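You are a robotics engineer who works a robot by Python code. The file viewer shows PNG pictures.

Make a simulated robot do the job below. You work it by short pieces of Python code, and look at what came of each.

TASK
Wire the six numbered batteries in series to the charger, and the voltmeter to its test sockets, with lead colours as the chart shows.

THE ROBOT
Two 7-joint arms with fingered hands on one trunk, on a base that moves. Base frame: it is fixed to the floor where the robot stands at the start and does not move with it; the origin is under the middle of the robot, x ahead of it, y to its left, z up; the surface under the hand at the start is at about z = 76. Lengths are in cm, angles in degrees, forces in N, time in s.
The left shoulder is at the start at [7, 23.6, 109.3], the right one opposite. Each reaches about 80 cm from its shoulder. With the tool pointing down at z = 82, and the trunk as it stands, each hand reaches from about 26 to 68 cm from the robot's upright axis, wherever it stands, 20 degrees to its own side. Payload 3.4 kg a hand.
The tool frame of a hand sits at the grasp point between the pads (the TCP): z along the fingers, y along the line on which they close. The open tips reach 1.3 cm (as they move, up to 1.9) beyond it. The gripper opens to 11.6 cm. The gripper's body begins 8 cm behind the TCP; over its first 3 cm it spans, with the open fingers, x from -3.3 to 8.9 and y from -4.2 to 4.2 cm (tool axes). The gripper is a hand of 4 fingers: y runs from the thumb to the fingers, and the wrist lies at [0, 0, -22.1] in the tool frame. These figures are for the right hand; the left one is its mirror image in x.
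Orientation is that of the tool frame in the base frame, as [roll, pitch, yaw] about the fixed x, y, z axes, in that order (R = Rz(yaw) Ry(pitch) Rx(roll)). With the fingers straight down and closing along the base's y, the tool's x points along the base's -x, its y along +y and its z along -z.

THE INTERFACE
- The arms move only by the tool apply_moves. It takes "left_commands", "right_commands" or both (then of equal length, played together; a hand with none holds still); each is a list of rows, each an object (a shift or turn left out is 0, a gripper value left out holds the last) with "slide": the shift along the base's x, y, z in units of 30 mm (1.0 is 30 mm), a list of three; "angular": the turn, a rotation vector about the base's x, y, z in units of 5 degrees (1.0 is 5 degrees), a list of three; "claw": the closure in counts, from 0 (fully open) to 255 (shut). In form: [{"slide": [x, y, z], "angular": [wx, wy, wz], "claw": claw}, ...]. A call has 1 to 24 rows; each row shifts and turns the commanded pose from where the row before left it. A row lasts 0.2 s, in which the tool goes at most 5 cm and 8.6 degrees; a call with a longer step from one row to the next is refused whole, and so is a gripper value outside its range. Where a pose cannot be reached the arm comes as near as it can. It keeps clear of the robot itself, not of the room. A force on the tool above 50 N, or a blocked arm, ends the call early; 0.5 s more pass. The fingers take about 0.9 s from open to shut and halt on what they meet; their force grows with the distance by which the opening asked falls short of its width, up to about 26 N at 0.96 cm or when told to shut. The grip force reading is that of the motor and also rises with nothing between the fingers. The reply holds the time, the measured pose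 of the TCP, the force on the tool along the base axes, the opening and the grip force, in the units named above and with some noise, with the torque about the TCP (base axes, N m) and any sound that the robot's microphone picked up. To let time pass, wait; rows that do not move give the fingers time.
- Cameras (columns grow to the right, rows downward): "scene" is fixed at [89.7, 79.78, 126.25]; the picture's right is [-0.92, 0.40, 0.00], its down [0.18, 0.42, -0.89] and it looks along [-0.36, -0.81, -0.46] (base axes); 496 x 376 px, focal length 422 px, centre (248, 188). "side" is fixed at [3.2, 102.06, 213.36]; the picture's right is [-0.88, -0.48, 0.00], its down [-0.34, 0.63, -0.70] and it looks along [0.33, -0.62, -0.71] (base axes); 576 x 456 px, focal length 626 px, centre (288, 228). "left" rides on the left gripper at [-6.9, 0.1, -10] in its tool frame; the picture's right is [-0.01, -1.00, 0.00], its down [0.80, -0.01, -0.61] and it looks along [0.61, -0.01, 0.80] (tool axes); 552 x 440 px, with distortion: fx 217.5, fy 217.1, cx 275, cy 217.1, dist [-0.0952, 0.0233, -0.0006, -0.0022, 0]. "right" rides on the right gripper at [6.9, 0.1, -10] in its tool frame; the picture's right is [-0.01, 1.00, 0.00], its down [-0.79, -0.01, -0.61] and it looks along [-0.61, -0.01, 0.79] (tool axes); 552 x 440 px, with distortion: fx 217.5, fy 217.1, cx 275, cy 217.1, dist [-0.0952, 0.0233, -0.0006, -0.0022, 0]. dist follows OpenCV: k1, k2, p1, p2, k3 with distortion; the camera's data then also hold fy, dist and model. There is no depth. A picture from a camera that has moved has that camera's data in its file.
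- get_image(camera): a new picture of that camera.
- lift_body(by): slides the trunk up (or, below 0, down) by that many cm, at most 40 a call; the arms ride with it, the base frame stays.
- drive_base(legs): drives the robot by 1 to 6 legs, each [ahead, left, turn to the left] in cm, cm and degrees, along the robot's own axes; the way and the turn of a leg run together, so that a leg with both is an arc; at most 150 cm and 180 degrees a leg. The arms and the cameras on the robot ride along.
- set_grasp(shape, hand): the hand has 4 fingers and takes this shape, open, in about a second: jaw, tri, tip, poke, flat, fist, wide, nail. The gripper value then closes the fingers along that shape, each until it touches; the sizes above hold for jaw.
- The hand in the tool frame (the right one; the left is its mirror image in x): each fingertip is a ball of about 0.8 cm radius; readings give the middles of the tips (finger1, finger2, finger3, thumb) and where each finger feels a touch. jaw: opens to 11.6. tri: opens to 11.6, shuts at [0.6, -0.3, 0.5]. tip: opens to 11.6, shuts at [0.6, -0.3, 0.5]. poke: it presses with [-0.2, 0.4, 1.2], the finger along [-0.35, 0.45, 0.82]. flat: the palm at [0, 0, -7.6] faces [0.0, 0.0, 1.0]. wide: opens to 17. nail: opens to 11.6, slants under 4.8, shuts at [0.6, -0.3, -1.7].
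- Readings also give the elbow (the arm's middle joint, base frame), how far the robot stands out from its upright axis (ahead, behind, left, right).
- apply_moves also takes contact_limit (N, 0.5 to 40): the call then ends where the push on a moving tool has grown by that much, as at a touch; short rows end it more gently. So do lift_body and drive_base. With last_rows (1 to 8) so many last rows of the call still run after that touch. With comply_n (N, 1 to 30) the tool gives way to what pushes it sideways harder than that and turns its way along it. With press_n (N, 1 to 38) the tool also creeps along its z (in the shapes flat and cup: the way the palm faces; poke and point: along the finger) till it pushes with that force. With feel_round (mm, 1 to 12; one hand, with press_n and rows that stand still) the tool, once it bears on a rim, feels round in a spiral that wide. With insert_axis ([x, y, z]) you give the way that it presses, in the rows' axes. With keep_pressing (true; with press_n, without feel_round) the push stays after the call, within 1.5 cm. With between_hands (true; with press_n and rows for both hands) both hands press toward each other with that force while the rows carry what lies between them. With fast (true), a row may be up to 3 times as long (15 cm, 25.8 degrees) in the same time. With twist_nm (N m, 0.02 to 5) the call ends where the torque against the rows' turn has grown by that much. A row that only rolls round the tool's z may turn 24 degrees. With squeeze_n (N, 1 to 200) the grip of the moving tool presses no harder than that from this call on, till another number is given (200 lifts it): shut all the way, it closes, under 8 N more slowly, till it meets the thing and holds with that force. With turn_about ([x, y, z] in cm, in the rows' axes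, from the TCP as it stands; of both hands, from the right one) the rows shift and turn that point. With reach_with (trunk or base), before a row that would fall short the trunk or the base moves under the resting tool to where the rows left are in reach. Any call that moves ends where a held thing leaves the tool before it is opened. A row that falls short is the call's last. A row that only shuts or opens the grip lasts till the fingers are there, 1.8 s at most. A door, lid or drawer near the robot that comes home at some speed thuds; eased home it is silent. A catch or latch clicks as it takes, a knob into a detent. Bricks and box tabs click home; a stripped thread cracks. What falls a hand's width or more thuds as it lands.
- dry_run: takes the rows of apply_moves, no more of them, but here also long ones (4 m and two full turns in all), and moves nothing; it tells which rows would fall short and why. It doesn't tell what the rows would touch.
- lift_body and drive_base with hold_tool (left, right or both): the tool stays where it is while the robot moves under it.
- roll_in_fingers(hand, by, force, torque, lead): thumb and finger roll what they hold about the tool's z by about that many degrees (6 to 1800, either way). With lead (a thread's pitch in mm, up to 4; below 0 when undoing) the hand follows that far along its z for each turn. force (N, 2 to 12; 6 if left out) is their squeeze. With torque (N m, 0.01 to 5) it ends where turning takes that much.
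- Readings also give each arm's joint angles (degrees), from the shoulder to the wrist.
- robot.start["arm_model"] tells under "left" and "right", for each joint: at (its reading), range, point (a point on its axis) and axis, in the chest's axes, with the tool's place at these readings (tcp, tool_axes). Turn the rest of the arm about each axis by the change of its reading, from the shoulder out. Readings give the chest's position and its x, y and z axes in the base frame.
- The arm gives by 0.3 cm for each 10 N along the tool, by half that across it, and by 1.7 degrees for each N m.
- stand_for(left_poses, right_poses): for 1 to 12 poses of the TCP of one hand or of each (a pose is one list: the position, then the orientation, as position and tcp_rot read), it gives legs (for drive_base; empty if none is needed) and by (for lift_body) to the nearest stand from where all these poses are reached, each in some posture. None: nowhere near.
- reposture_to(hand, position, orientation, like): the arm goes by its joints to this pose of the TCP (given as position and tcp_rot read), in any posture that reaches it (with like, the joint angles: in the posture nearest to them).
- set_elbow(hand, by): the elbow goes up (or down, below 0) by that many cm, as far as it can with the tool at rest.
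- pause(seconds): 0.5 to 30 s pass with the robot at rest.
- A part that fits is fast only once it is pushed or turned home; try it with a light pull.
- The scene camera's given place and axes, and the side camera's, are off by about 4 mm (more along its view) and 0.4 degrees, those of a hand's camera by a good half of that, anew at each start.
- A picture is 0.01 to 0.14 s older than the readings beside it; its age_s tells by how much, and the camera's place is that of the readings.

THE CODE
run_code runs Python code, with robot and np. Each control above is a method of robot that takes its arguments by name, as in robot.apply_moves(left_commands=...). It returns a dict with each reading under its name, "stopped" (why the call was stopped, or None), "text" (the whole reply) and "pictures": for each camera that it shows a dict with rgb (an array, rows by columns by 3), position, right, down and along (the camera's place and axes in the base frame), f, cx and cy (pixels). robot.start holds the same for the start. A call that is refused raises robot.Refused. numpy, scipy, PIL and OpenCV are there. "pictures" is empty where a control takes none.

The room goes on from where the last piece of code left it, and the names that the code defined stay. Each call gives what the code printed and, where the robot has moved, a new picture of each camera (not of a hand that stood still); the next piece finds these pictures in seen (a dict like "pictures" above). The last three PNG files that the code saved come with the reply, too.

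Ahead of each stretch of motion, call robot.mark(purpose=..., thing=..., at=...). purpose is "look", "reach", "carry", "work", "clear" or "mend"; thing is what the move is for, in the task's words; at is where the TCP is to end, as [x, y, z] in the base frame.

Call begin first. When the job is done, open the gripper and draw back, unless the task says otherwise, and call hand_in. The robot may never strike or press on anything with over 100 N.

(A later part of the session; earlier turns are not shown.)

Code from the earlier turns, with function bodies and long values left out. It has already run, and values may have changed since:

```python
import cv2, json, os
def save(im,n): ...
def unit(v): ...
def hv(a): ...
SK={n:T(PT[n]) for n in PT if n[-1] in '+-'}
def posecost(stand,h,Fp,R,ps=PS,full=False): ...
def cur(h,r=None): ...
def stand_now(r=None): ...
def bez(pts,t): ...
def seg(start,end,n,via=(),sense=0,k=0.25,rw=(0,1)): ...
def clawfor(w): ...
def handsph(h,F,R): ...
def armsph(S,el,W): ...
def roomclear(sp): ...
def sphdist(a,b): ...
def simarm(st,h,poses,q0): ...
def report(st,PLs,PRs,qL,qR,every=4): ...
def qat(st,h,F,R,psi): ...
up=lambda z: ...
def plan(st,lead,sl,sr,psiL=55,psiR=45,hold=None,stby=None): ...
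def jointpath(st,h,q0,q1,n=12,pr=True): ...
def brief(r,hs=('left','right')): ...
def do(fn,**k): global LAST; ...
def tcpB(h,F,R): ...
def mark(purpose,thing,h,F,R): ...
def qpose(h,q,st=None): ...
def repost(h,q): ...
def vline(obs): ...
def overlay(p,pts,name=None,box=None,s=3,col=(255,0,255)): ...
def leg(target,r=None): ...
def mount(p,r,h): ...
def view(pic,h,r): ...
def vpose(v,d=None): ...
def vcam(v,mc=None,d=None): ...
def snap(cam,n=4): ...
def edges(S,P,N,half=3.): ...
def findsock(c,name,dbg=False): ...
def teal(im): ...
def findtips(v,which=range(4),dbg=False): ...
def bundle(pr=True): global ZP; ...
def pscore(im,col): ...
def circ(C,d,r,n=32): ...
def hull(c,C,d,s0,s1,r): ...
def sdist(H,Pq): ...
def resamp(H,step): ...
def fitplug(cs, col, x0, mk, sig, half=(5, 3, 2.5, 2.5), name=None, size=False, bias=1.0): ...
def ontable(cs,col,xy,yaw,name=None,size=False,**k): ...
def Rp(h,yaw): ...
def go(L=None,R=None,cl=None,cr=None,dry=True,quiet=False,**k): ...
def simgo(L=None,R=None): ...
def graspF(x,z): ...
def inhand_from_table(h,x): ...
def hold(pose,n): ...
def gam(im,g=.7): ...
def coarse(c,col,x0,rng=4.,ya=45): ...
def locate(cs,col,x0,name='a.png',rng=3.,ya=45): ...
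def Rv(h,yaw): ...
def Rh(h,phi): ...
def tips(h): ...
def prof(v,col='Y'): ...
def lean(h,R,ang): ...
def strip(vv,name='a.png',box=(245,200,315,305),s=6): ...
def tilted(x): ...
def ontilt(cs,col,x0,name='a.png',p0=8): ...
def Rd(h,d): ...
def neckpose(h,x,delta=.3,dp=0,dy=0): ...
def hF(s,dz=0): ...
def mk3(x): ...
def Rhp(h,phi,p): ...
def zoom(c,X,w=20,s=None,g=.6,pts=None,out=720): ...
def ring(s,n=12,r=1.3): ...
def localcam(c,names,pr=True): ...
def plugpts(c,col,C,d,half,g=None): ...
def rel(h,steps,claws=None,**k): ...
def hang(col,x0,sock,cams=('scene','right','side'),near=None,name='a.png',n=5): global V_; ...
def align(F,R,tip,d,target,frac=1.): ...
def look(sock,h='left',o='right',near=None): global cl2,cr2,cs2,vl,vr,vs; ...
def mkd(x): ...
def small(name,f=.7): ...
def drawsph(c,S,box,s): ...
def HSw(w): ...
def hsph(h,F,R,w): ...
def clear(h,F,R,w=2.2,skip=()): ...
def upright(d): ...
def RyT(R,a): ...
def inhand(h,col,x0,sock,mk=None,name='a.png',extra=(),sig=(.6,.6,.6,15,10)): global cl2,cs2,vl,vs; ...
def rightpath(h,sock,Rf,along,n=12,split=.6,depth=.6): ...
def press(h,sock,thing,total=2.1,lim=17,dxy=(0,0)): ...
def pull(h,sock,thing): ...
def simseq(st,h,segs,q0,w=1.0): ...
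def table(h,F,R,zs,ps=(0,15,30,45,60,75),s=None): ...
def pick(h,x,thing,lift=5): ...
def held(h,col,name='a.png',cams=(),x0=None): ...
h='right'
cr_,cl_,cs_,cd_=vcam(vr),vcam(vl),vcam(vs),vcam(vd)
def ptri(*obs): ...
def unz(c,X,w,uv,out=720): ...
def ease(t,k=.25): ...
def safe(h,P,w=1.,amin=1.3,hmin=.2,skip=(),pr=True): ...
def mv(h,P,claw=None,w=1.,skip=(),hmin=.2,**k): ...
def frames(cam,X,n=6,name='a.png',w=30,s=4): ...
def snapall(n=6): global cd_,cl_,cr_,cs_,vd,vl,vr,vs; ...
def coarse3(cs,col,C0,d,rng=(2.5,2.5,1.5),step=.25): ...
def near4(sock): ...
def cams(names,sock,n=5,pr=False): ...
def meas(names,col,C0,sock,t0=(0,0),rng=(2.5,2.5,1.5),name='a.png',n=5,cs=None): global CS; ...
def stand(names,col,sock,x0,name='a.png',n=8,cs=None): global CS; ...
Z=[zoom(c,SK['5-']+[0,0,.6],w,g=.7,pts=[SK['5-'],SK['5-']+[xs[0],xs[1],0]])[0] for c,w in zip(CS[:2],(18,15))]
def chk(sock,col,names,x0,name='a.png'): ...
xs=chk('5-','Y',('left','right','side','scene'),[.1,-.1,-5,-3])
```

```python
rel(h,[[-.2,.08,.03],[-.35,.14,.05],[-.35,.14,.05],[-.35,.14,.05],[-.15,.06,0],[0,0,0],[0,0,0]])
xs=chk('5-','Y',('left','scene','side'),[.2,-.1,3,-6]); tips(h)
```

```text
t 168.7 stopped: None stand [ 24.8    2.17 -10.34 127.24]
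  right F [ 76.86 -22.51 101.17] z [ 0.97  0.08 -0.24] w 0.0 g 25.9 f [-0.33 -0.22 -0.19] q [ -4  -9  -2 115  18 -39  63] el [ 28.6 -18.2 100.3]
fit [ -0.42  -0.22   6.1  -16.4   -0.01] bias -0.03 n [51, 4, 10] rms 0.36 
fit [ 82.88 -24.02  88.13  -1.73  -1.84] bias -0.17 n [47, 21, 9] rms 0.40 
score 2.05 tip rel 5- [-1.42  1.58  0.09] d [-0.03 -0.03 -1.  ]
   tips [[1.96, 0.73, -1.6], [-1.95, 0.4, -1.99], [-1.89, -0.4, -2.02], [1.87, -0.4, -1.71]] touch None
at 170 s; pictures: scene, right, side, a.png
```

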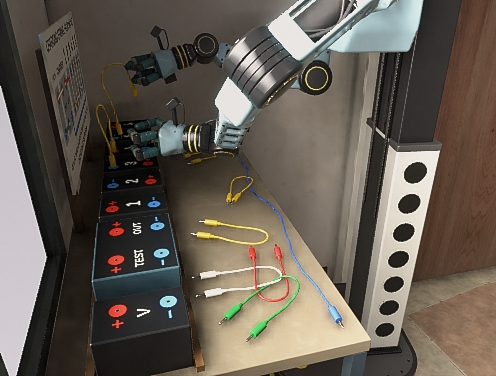

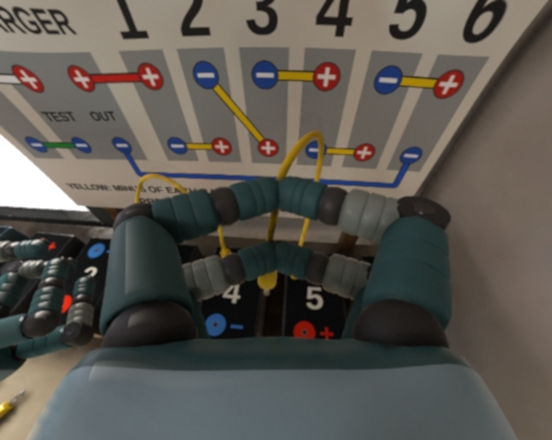

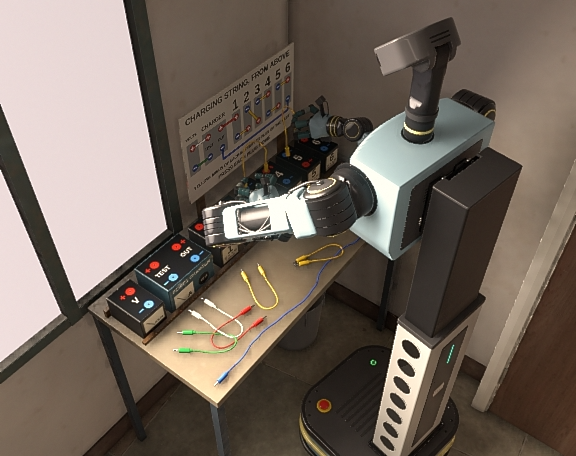

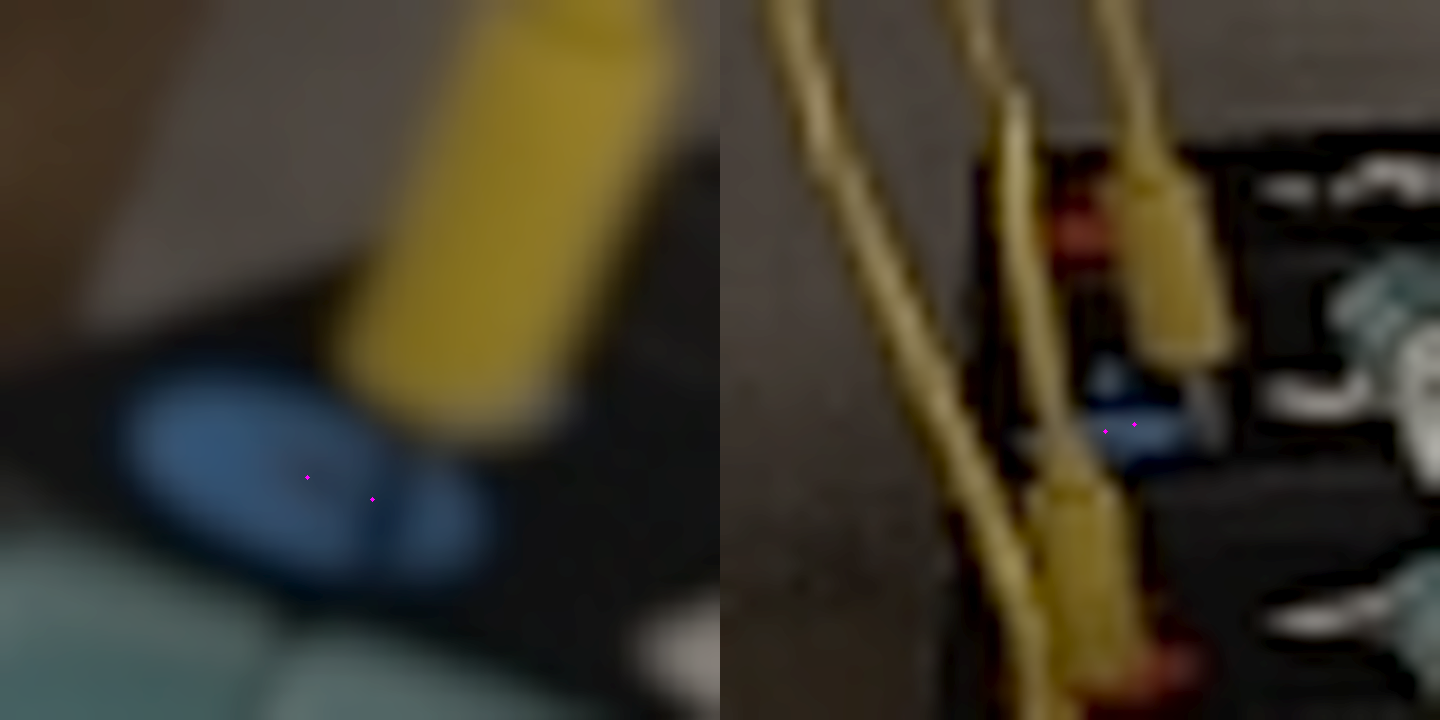

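```python
F,R=cur(h); Ft=np.array([79.55,-23.85,101.5])
mark('mend','yellow lead: free plug back over socket 5-',h,Ft,R)
P=seg((F,R),(Ft,R),10,via=[F+[.3,-.2,.6]],k=.5)
mv(h,P+[P[-1]]*5)
xf=meas(('left','right','side','scene'),'Y',SK['5-']+[0.3,0,3.3],'5-',(-8,0),rng=(2,2,1),n=2,name=None)
xf=meas(('left','right','side','scene'),'Y',xf[:3],'5-',xf[3:],rng=(1,1,.5),n=4); small('a.png',.75)
```

```text
sim q [  2  -9   1 109  20 -39  62] m 13 j 1 arm {} hand {} other 11.8
t 172.9 stopped: None stand [ 24.81   2.16 -10.34 127.24]
  right F [ 79.74 -23.93 101.62] z [ 0.97  0.08 -0.25] w 0.0 g 26.1 f [ 0.05 -0.   -0.29] q [  2  -8   0 109  20 -39  63] el [ 31.3 -19.5 100.1]
fit [ 84.46 -24.92  88.18  -8.57  -0.77] bias -0.10 n [58, 17, 12, 23] rms 0.25 
score 2.97 tip rel 5- [-0.2   0.74  0.18] d [-0.15 -0.01 -0.99]
fit [ 84.53 -24.93  88.2   -7.64  -1.57] bias -0.10 n [59, 16, 13, 22] rms 0.20 
score 2.85 tip rel 5- [-0.08  0.69  0.2 ] d [-0.13 -0.03 -0.99]
at 173 s; pictures: scene, right, side, a.png
```

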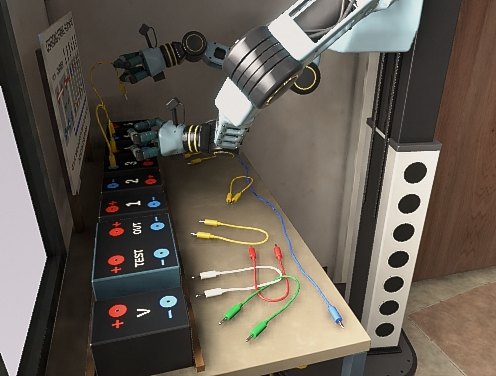

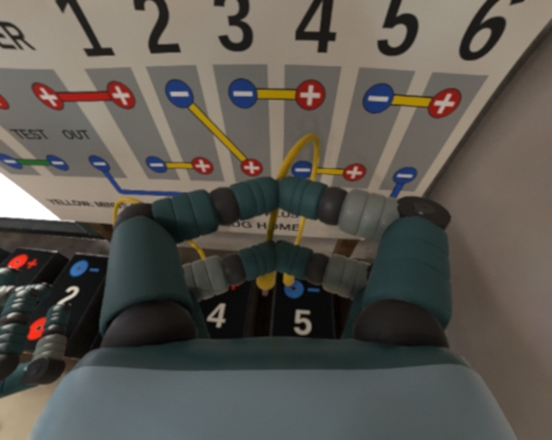

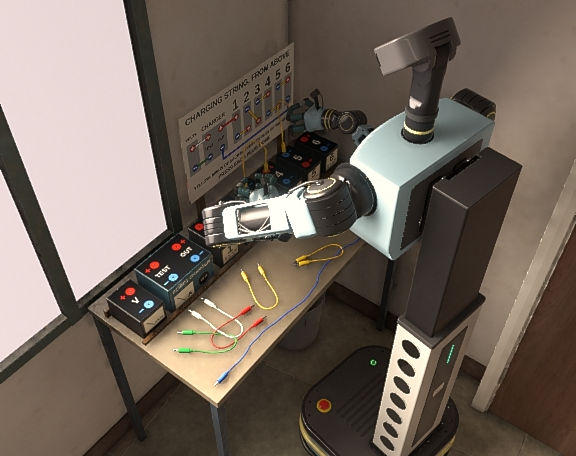

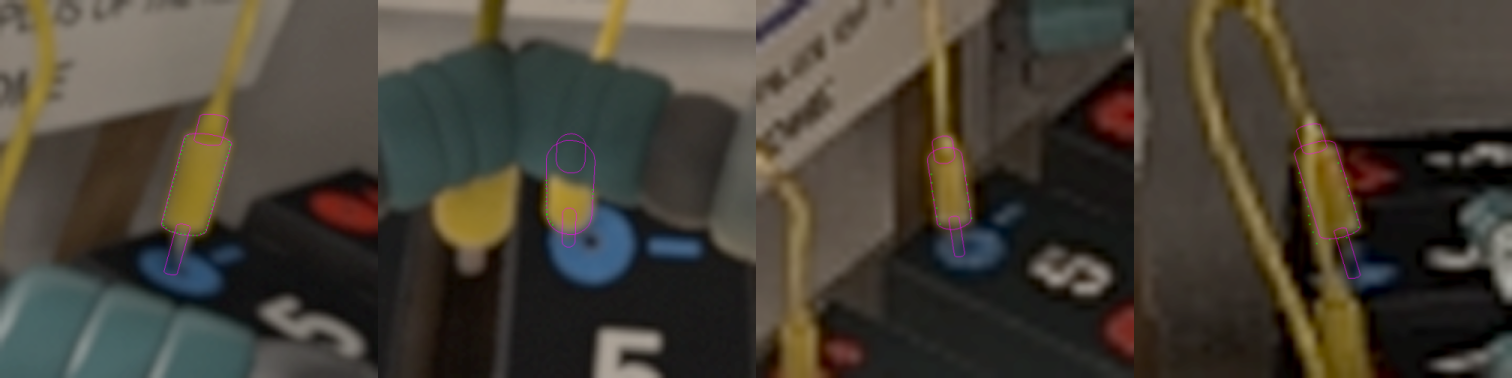

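```python
rel(h,[[0,-.07,.03],[.02,-.18,.03],[.02,-.2,0],[.02,-.18,0],[0,-.07,0],[0,0,0],[0,0,0],[0,0,0]])
xf=meas(('left','right','side'),'Y',xf[:3]+[0,-.7,0],'5-',xf[3:],rng=(1,1,.5),n=4)
```

```text
t 174.8 stopped: None stand [ 24.81   2.15 -10.34 127.24]
  right F [ 79.83 -24.75 101.74] z [ 0.97  0.08 -0.25] w 0.0 g 26.1 f [-0.08 -0.1  -0.41] q [  3  -7   0 109  21 -40  63] el [ 31.6 -20.2  99.9]
fit [ 84.79 -25.44  88.12  -4.41  -5.97] bias -0.19 n [56, 13, 14] rms 0.12 
score 1.97 tip rel 5- [ 0.35 -0.04  0.11] d [-0.08 -0.1  -0.99]
at 175 s; pictures: scene, right, side, a.png
```

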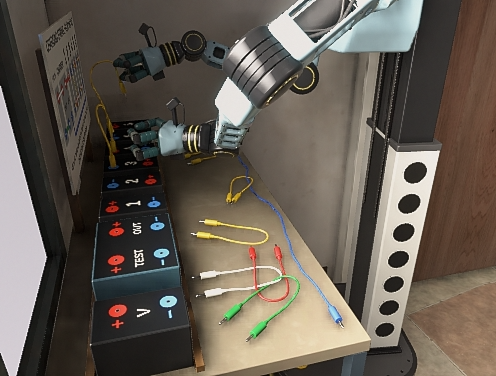

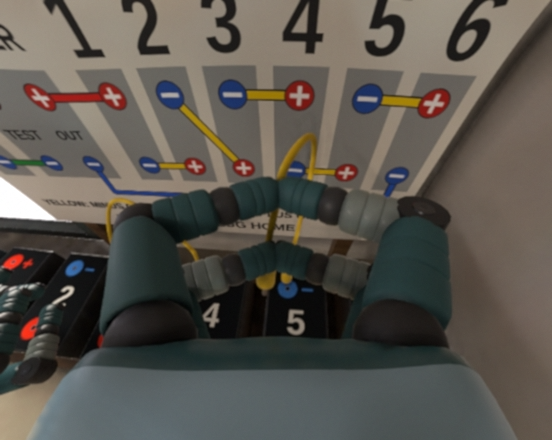

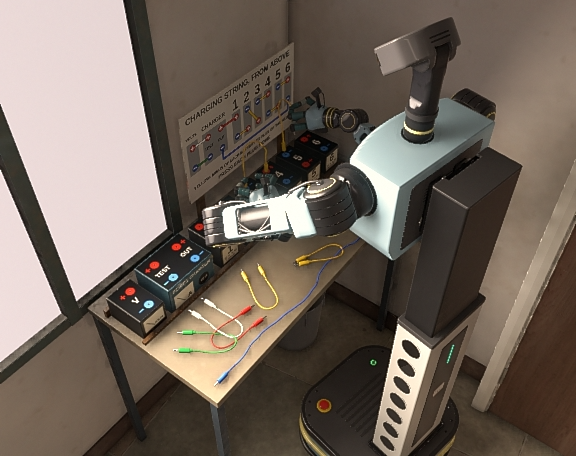

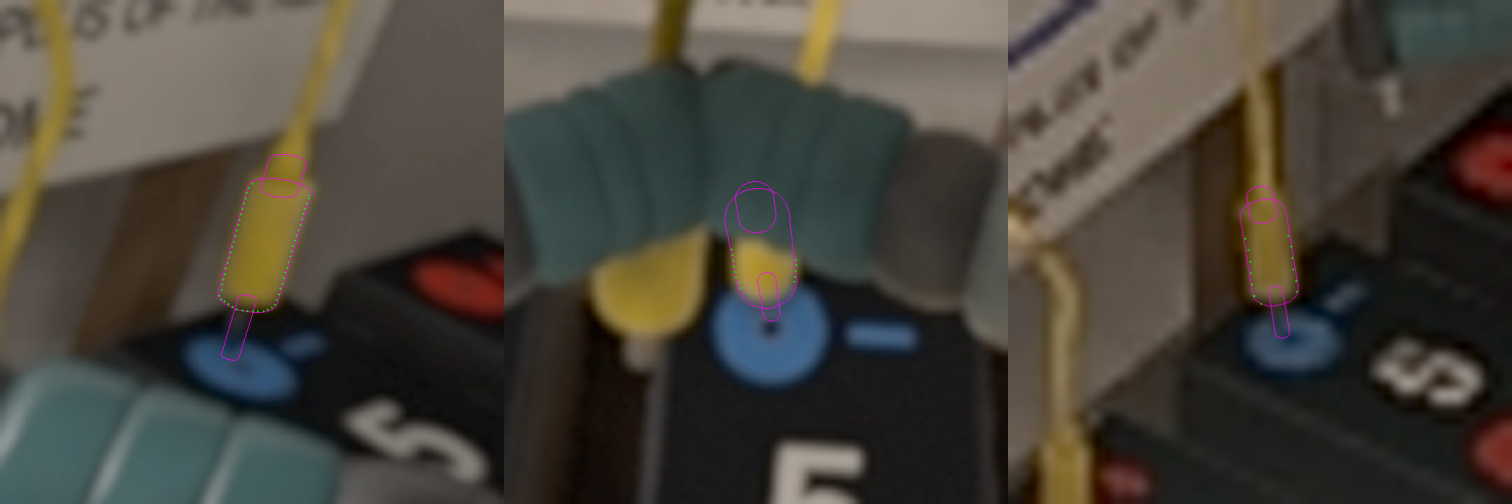

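```python
CS=cams(('left','right','side','scene'),'5-',10,True)
for sg in (8,1.5):
    x=fitplug(CS,'Y',np.r_[xf[:3],-8,-1.5],mk3,[.5,.5,.5,sg,sg],half=(2,2,2)); C,d=mk3(x); print(C+3*d-SK['5-'])
Z=[zoom(c,SK['5-']+[0,0,1.],w,g=.7,pts=[SK['5-'],C+3*d,C+1.4*d])[0] for c,w in zip([CS[0],CS[1],CS[3]],(15,15,10))]
save(cv2.resize(np.hstack(Z),None,fx=.7,fy=.7),'a.png')
```

```text
local shifts [[0.2, -0.53], [-0.0, -0.62]]
  local shifts []
fit [ 84.83 -25.48  88.22  -7.19  -1.13] bias -0.18 n [57, 14, 14, 21] rms 0.12 
[0.24 0.17 0.21]
fit [ 84.83 -25.48  88.22  -7.39  -1.17] bias -0.18 n [57, 14, 14, 21] rms 0.12 
[0.23 0.16 0.21]
at 175 s; pictures: a.png
```

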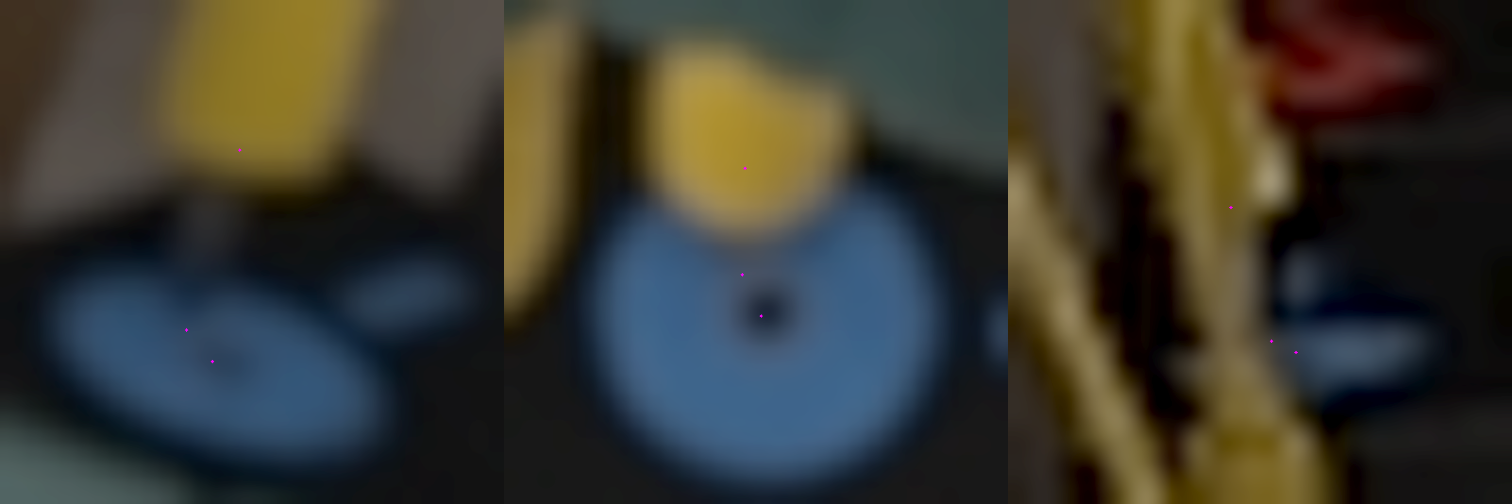

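```python
mark('carry','yellow lead: free plug into socket 5-',h,cur(h)[0]+[-.28,-.2,-1.2],cur(h)[1])
rel(h,[[-.06,-.04,0],[-.11,-.08,0],[-.11,-.08,0],[0,0,0],[0,0,-.05],[0,0,-.15],[0,0,-.25],[0,0,-.35],[0,0,-.4]])
xf=meas(('left','right','side','scene'),'Y',x[:3]+[-.3,-.2,-.5],'5-',x[3:],rng=(.75,.75,.75),n=6); small('a.png',.75)
```

```text
t 177.1 stopped: None stand [ 24.81   2.15 -10.34 127.24]
  right F [ 79.54 -24.82 100.43] z [ 0.97  0.08 -0.24] w 0.0 g 26.2 f [-0.44  0.24  0.1 ] q [  1  -6   0 108  23 -37  62] el [ 31.2 -20.2 100. ]
fit [ 84.6  -26.12  87.59  -5.15  -1.73] bias -0.06 n [54, 0, 12, 21] rms 0.18 
score 2.51 tip rel 5- [ 0.12 -0.51 -0.43] d [-0.09 -0.03 -1.  ]
at 178 s; pictures: scene, right, side, a.png
```

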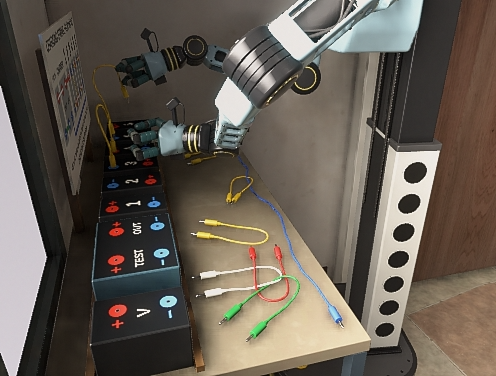

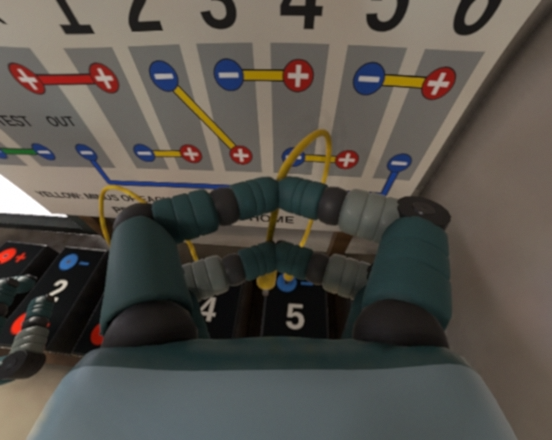

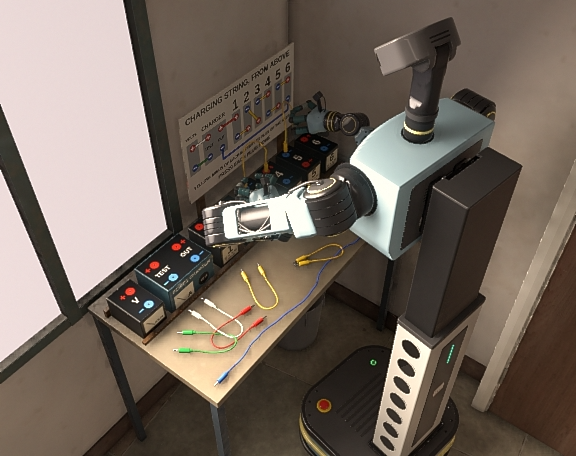

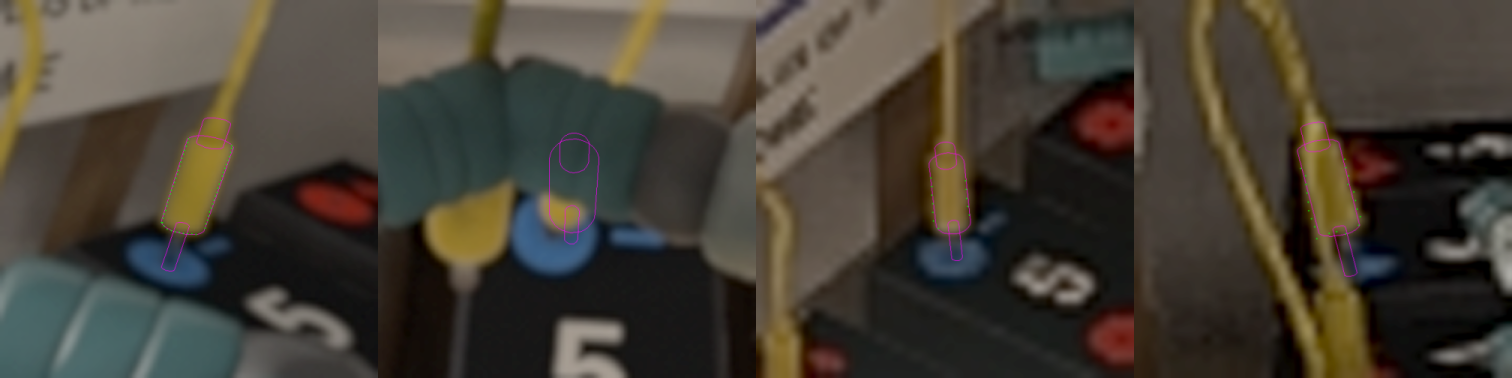

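```python
CS=cams(('left','right','side','scene'),'5-',10,True)
H=SK['5-']
def inhole(cs,col,sock,t0=(0,0),name=None):
    H=SK[sock]
    def mk(x): d=unit([x[0]/57.3,x[1]/57.3,-1]); return H+[x[3],x[4],0]+(x[2]-3)*d,d
    return fitplug(cs,col,np.r_[t0,.3,0,0],mk,[8,8,.5,.06,.06],half=(3,2.5,2,2),name=name)
xi=inhole(CS,'Y','5-',(-7,0),'b.png'); small('b.png',.52)
Z=[zoom(c,SK['5-']+[0,0,1.],w,g=.7,pts=[SK['5-']])[0] for c,w in zip([CS[0],CS[1],CS[3]],(15,15,10))]
save(cv2.resize(np.hstack(Z),None,fx=.7,fy=.7),'a.png')
```

```text
local shifts [[0.32, -0.61], [0.05, -0.62]]
  local shifts []
fit [-9.83  8.35  0.43 -0.02 -0.04] bias -0.05 n [56, 0, 13, 24] rms 0.20
at 182 s; pictures: b.png, a.png
```

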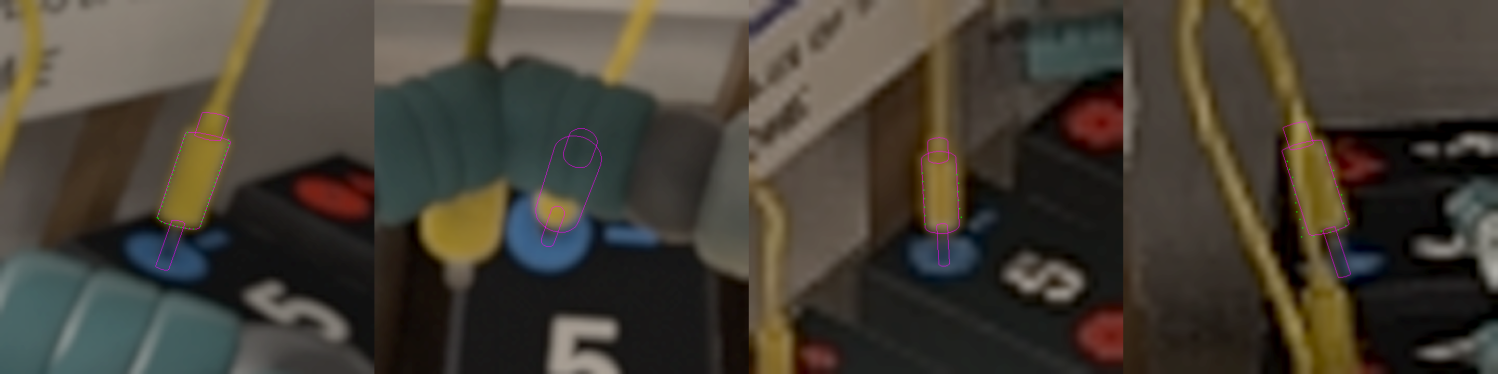

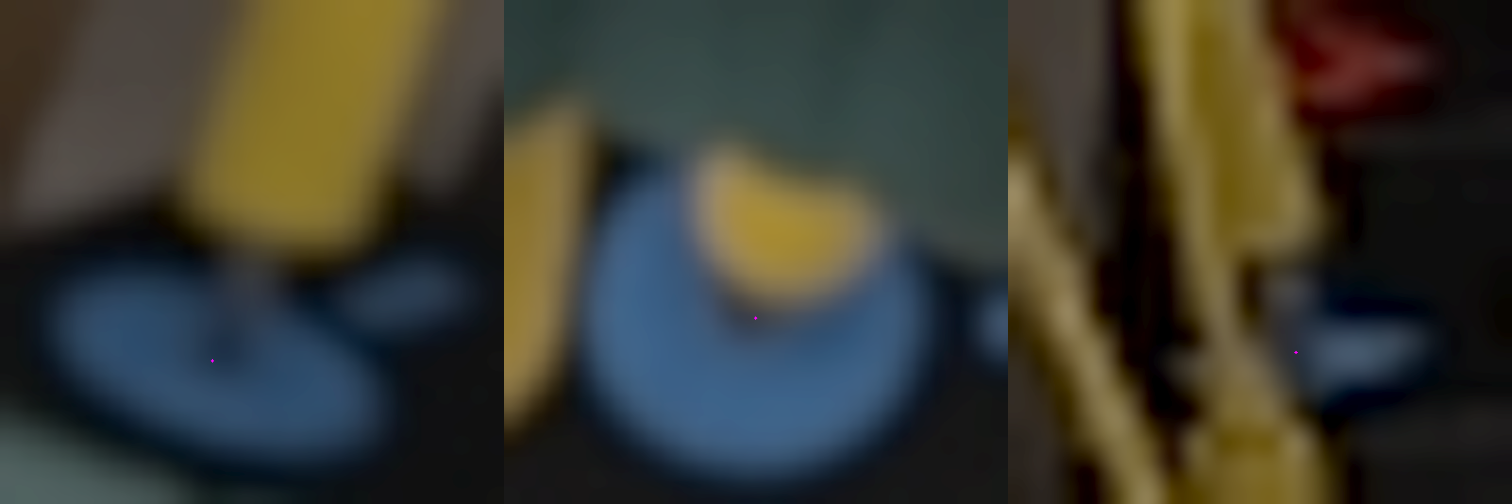

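```python
F,R=cur(h); R2=Rhp(h,-2,7); Ft=SK['6+']+[-.9,-.5,6.5]
P=seg((F,R),(Ft,R2),14,via=[np.array([78.5,-34,96.5])],k=.4)
mark('carry','yellow lead: held plug to socket 6+',h,Ft,R2)
mv(h,P); tips(h)
snapall(3); F,R=cur(h)
save(np.hstack([zoom(cr_,F+[0,0,0],120,g=.7)[0],zoom(cs_,F+[2,3,0],45,g=.6)[0]]),'b.png')
save(np.hstack([zoom(cl_,F+[1,4,-1],72,g=.7)[0],zoom(cd_,F+[1,4,0],36,g=.6)[0]]),'c.png')
```

```text
sim q [ 14  25 -20  73  58   3  60] m 17 j 5 arm {'wall': 4.1} hand {'wall': 2.5} other 14.1
t 186.1 stopped: None stand [ 24.82   2.07 -10.34 127.24]
  right F [ 83.27 -36.37  91.39] z [ 0.99 -0.03 -0.13] w 0.0 g 26.0 f [ 0.28 -0.56 -0.2 ] q [ 13  24 -18  74  65   1  52] el [ 33.5 -34.1 103. ]
   tips [[1.96, 0.73, -1.6], [-1.95, 0.4, -1.99], [-1.89, -0.4, -2.02], [1.87, -0.4, -1.71]] touch None
at 186 s; pictures: scene, right, side, b.png, c.png
```

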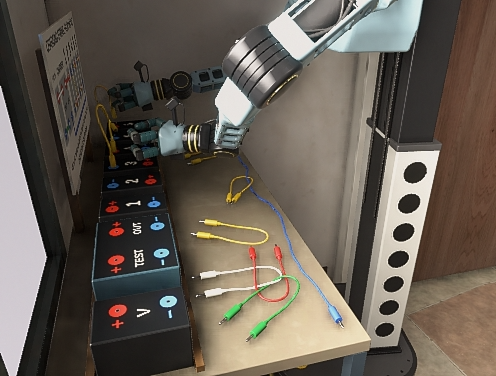

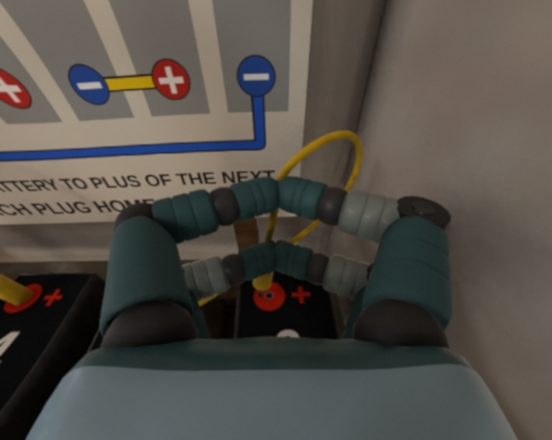

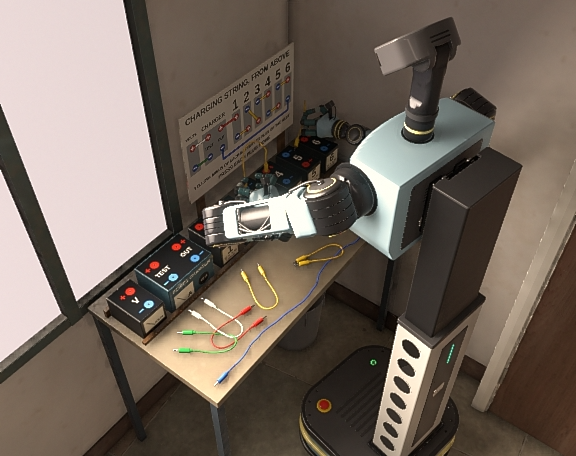

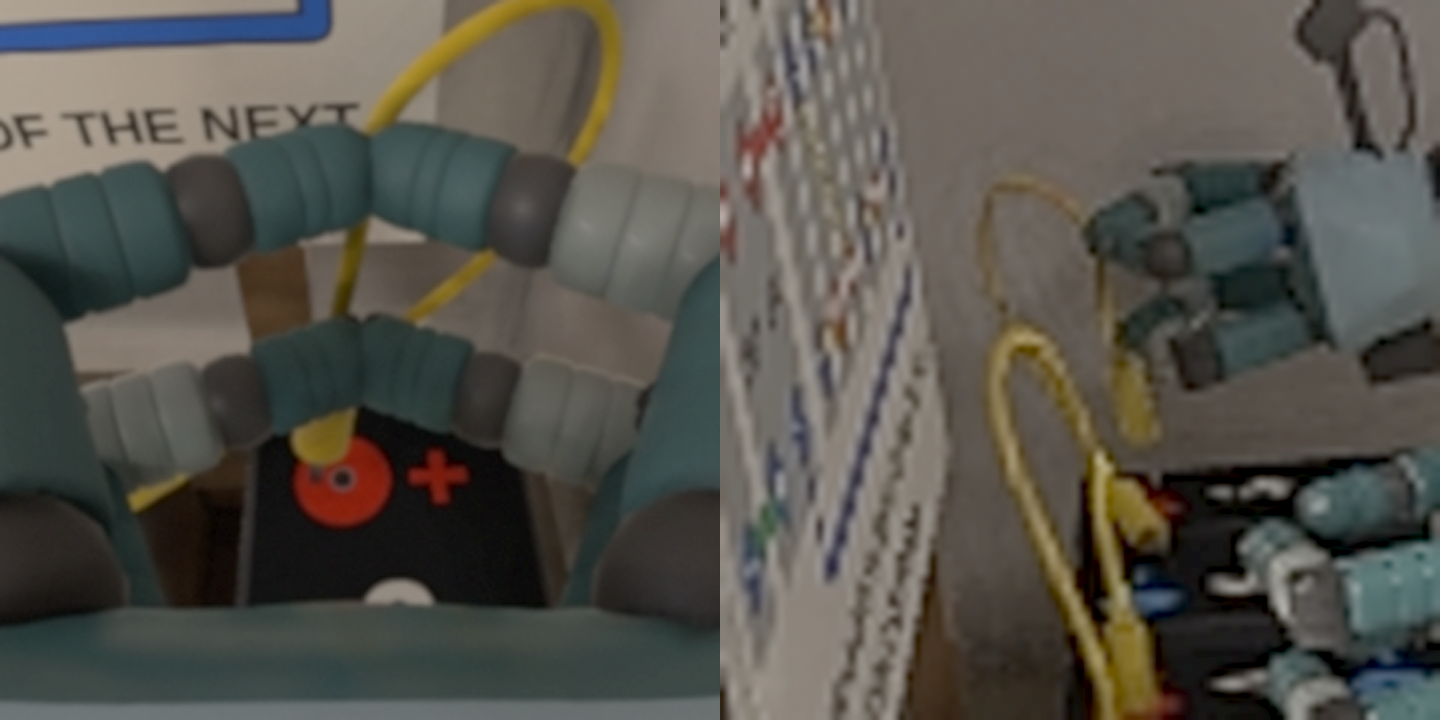

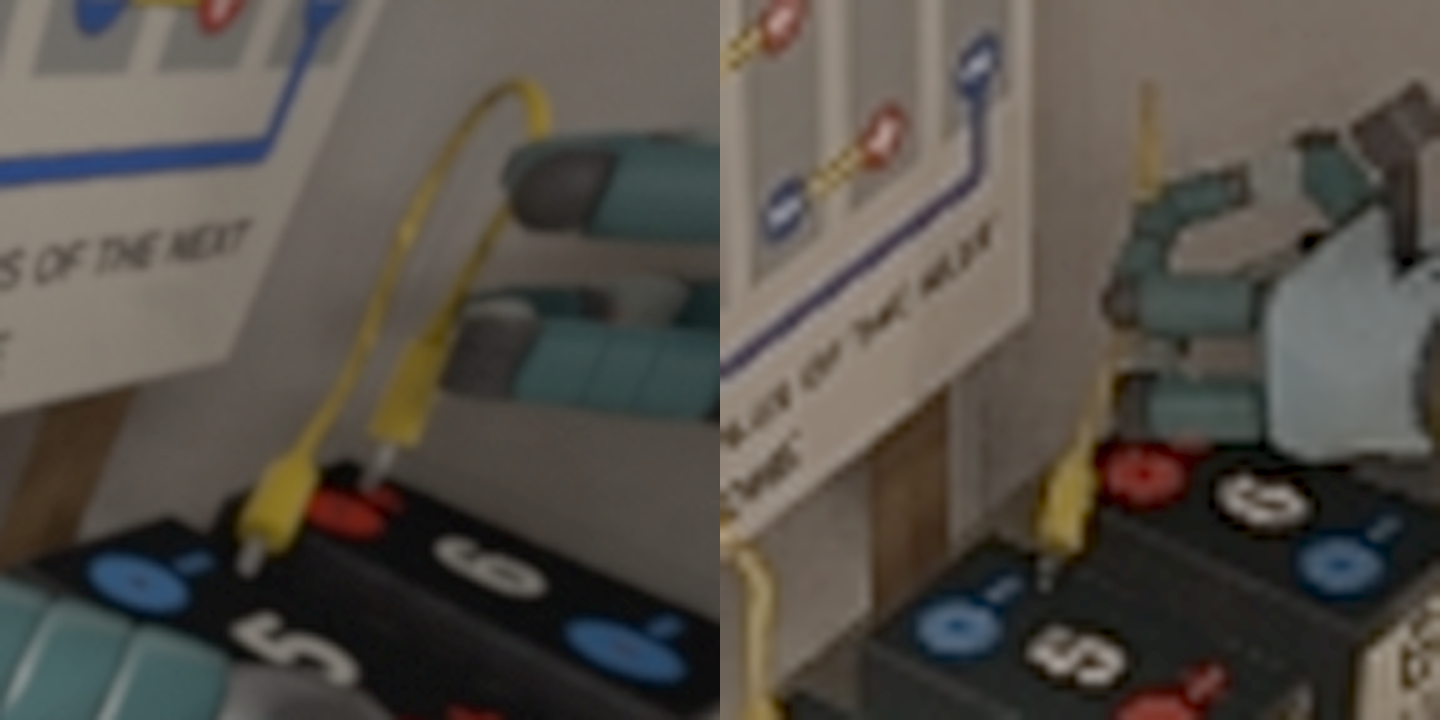

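```python
st=stand_now()
for dx,dy,dh in ((0,0,0),(6,0,0),(10,0,0),(6,-3,0),(10,-3,0),(6,0,-8),(10,0,-8),(10,0,-15)):
    for zs in (118,122,127):
        s=st+[dx,dy,dh,0]; s[3]=zs
        print((dx,dy,dh,zs),'L5-',[int(posecost(s,'left',hF('5-',.3),Rhp('left',p,3))) for p in (-70,-60,-50,-40,-30)],'R6+',[int(posecost(s,'right',hF('6+',.3),Rhp('right',p,3))) for p in (-10,0,8)])
C0=np.array([84.2,-30.6,87.]); xb=fitplug([cl_,cd_,cs_],'Y',np.r_[C0,-65,50],mkd,[1,1,1,20,15],half=(4,3,2,2),name='a.png'); small('a.png')
C,d=mkd(xb); print('tip',C+3*d,'neck',C-2.2*d)
```

```text
(0, 0, 0, 118) L5- [-50, 14, 15, 11, 4] R6+ [7, 19, 19]
(0, 0, 0, 122) L5- [-50, -50, -50, -50, -50] R6+ [12, 18, 19]
(0, 0, 0, 127) L5- [-50, -50, -50, -50, -50] R6+ [16, 20, 18]
(6, 0, 0, 118) L5- [22, 23, 22, 17, 11] R6+ [10, 20, 21]
(6, 0, 0, 122) L5- [19, 20, 18, 14, 7] R6+ [7, 20, 21]
(6, 0, 0, 127) L5- [-50, -2, 5, 0, -50] R6+ [14, 21, 20]
(10, 0, 0, 118) L5- [25, 26, 23, 17, 12] R6+ [12, 21, 21]
(10, 0, 0, 122) L5- [23, 24, 21, 16, 10] R6+ [9, 20, 21]
(10, 0, 0, 127) L5- [16, 17, 14, 8, 0] R6+ [14, 20, 21]
(6, -3, 0, 118) L5- [26, 28, 28, 22, 17] R6+ [8, 17, 19]
(6, -3, 0, 122) L5- [25, 26, 25, 21, 16] R6+ [4, 18, 19]
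(6, -3, 0, 127) L5- [6, 19, 18, 14, 7] R6+ [14, 18, 18]
(10, -3, 0, 118) L5- [26, 31, 27, 21, 17] R6+ [9, 18, 19]
(10, -3, 0, 122) L5- [28, 29, 27, 22, 16] R6+ [5, 17, 19]
(10, -3, 0, 127) L5- [24, 25, 22, 17, 10] R6+ [13, 18, 19]
(6, 0, -8, 118) L5- [26, 31, 30, 25, 20] R6+ [11, 20, 19]
(6, 0, -8, 122) L5- [29, 31, 30, 25, 19] R6+ [8, 18, 19]
(6, 0, -8, 127) L5- [18, 26, 24, 19, 11] R6+ [14, 19, 20]
(10, 0, -8, 118) L5- [29, 33, 28, 23, 19] R6+ [13, 21, 20]
(10, 0, -8, 122) L5- [29, 34, 29, 23, 18] R6+ [10, 20, 20]
(10, 0, -8, 127) L5- [29, 29, 26, 21, 14] R6+ [15, 21, 20]
(10, 0, -15, 118) L5- [32, 32, 28, 24, 25] R6+ [12, 20, 19]
(10, 0, -15, 122) L5- [32, 36, 30, 27, 24] R6+ [10, 18, 20]
(10, 0, -15, 127) L5- [33, 38, 34, 28, 23] R6+ [15, 19, 20]
fit [ 84.31 -31.91  86.29 -67.63  78.2 ] bias -0.12 n [41, 16, 14] rms 0.21 
tip [ 83.2  -29.19  85.68] neck [ 85.13 -33.9   86.74]
at 186 s; pictures: a.png
```

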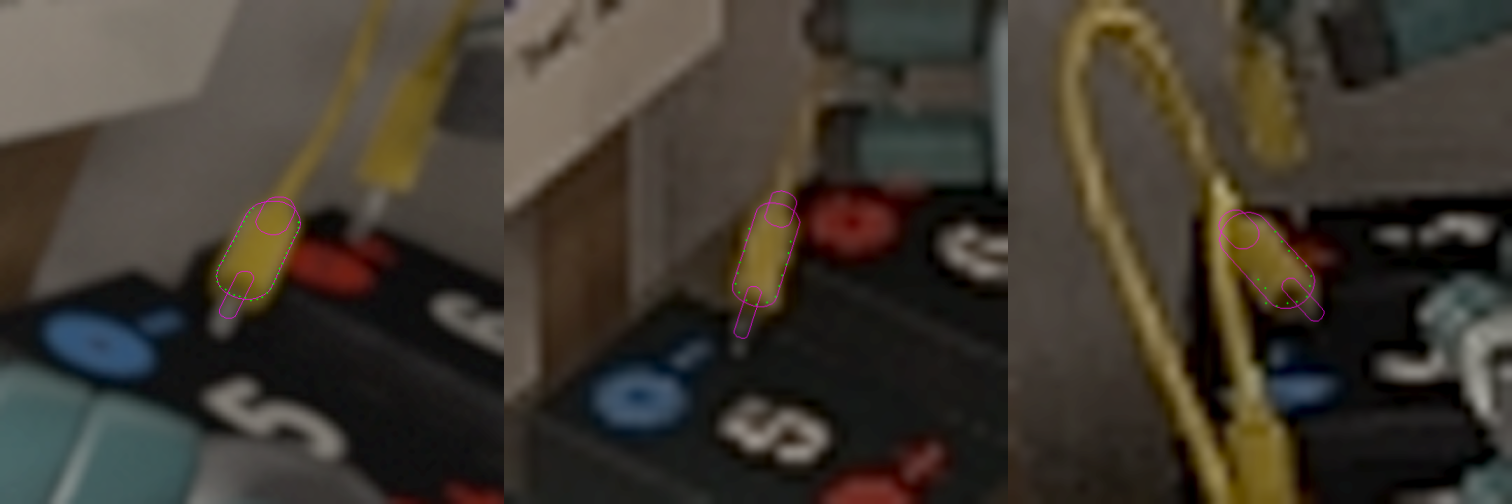

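```python
F,R=cur('right'); st=stand_now()
for phi,pit,Ft in ((40,12,[73.5,-22,102.5]),(45,12,[74,-21,102.5]),(30,12,[73,-22,102.5])):
    R2=Rhp('right',phi,pit); Ft=np.array(Ft)
    P=seg((F,R),(Ft,R2),18,via=[F+[-3,2,11]],k=.4,rw=(.25,1))
    print(phi)
    try: safe('right',P)
    except AssertionError as e: print('  X',e)
    Bn=np.r_[(Ft+4.8*hv(phi-17))[:2],90.3]
    for pl in (-40,-55):
        RL=Rhp('left',pl,6); S1=hsph('left',Bn,RL,2.0); S2=hsph('right',Ft-[0,0,2.3],R2,0)
        print('   left',pl,np.round(Bn,1),'hands %.1f'%sphdist(S1,S2),clear('left',Bn,RL,2.),[int(posecost([*st[:3],z],'left',Bn,RL)) for z in (127,122,117)])
for pl in (-40,-50,-60):
    RL=Rhp('left',pl,3); print(pl,clear('left',hF('5-',.3),RL,0.5),[int(posecost([*st[:3],z],'left',hF('5-',.3),RL)) for z in (119,117,115,113)],
       [round(sphdist(hsph('left',hF('5-',.3),RL,2.),hsph('right',np.array(p),Rhp('right',0,7),0)),1) for p in ([83.3,-36.4,92],[83.3,-36.4,97],[80,-36.4,97],[80,-36.4,100])])
```

```text
40
  sim q [  1  21  -2 108  79 -51  35] m 29 j 25 arm {'wall': 4.2} hand {'wall': 2.5} other 15.0
   left -40 [ 77.9 -20.1  90.3] hands 2.1 {} [24, 25, 24]
   left -55 [ 77.9 -20.1  90.3] hands 3.9 {'4+': 1.9} [28, 30, 31]
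45
  sim q [  5  19  -2 104  82 -57  31] m 28 j 25 arm {'wall': 4.2} hand {'wall': 2.5} other 14.3
   left -40 [ 78.2 -18.7  90.3] hands 2.7 {} [27, 28, 25]
   left -55 [ 78.2 -18.7  90.3] hands 4.1 {'4+': 2.2} [30, 30, 31]
30
  sim q [ -4  15   0 115  64 -46  44] m 28 j 25 arm {'wall': 4.2} hand {'wall': 2.5} other 14.4
   left -40 [ 77.7 -20.9  90.3] hands 0.9 {} [23, 24, 24]
   left -55 [ 77.7 -20.9  90.3] hands 2.7 {'4+': 2.0} [26, 30, 32]
-40 {'boxes': 1.1, '4+': 2.9} [10, 13, 15, 17] [np.float64(1.3), np.float64(3.7), np.float64(3.5), np.float64(6.1)]
-50 {'boxes': 1.1, '4+': 2.1} [13, 17, 19, 21] [np.float64(2.0), np.float64(4.3), np.float64(4.0), np.float64(6.5)]
-60 {'boxes': 1.1, 'chart': 2.2, '4+': 0.8} [9, 16, 18, 19] [np.float64(2.7), np.float64(4.7), np.float64(4.7), np.float64(7.0)]
at 186 s; pictures: none, as the robot has not moved
```

```python
h='right'; Ft=np.array([73.7,-21,102.3]); P=[]
for i in range(1,21):
    t=i/20; P.append((bez([F,F+[-3,1.5,12],Ft],float(ease(t,.35))),Rhp(h,-2+44*float(ease((t-.3)/.7,.35)),7+5*min(1,t*4))))
mark('mend','yellow lead: bring the free plug to the left hand',h,*P[-1])
mv(h,P+[P[-1]]*4); tips(h)
snapall(2); F,R=cur(h)
save(np.hstack([zoom(cr_,F+[0,0,0],120,g=.7)[0],zoom(cs_,F+[2,3,-6],45,g=.6)[0]]),'b.png')
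save(np.hstack([zoom(cl_,F+[4,2,-12],120,g=.7)[0],zoom(cd_,F+[1,4,-6],36,g=.6)[0]]),'c.png')
```

```text
sim q [  3  15   0 107  77 -57  33] m 24 j 15 arm {'wall': 4.7} hand {'wall': 2.5} other 14.1
t 191.0 stopped: None stand [ 24.8    2.1  -10.34 127.28]
  right F [ 73.54 -20.94 102.63] z [ 0.73  0.65 -0.2 ] w 0.0 g 26.0 f [-0.1  -0.18 -0.3 ] q [  2  19  -2 108  79 -53  34] el [ 29.1 -31.9 101.6]
   tips [[1.96, 0.73, -1.6], [-1.95, 0.4, -1.99], [-1.89, -0.4, -2.02], [1.87, -0.4, -1.71]] touch None
at 191 s; pictures: scene, right, side, b.png, c.png
```

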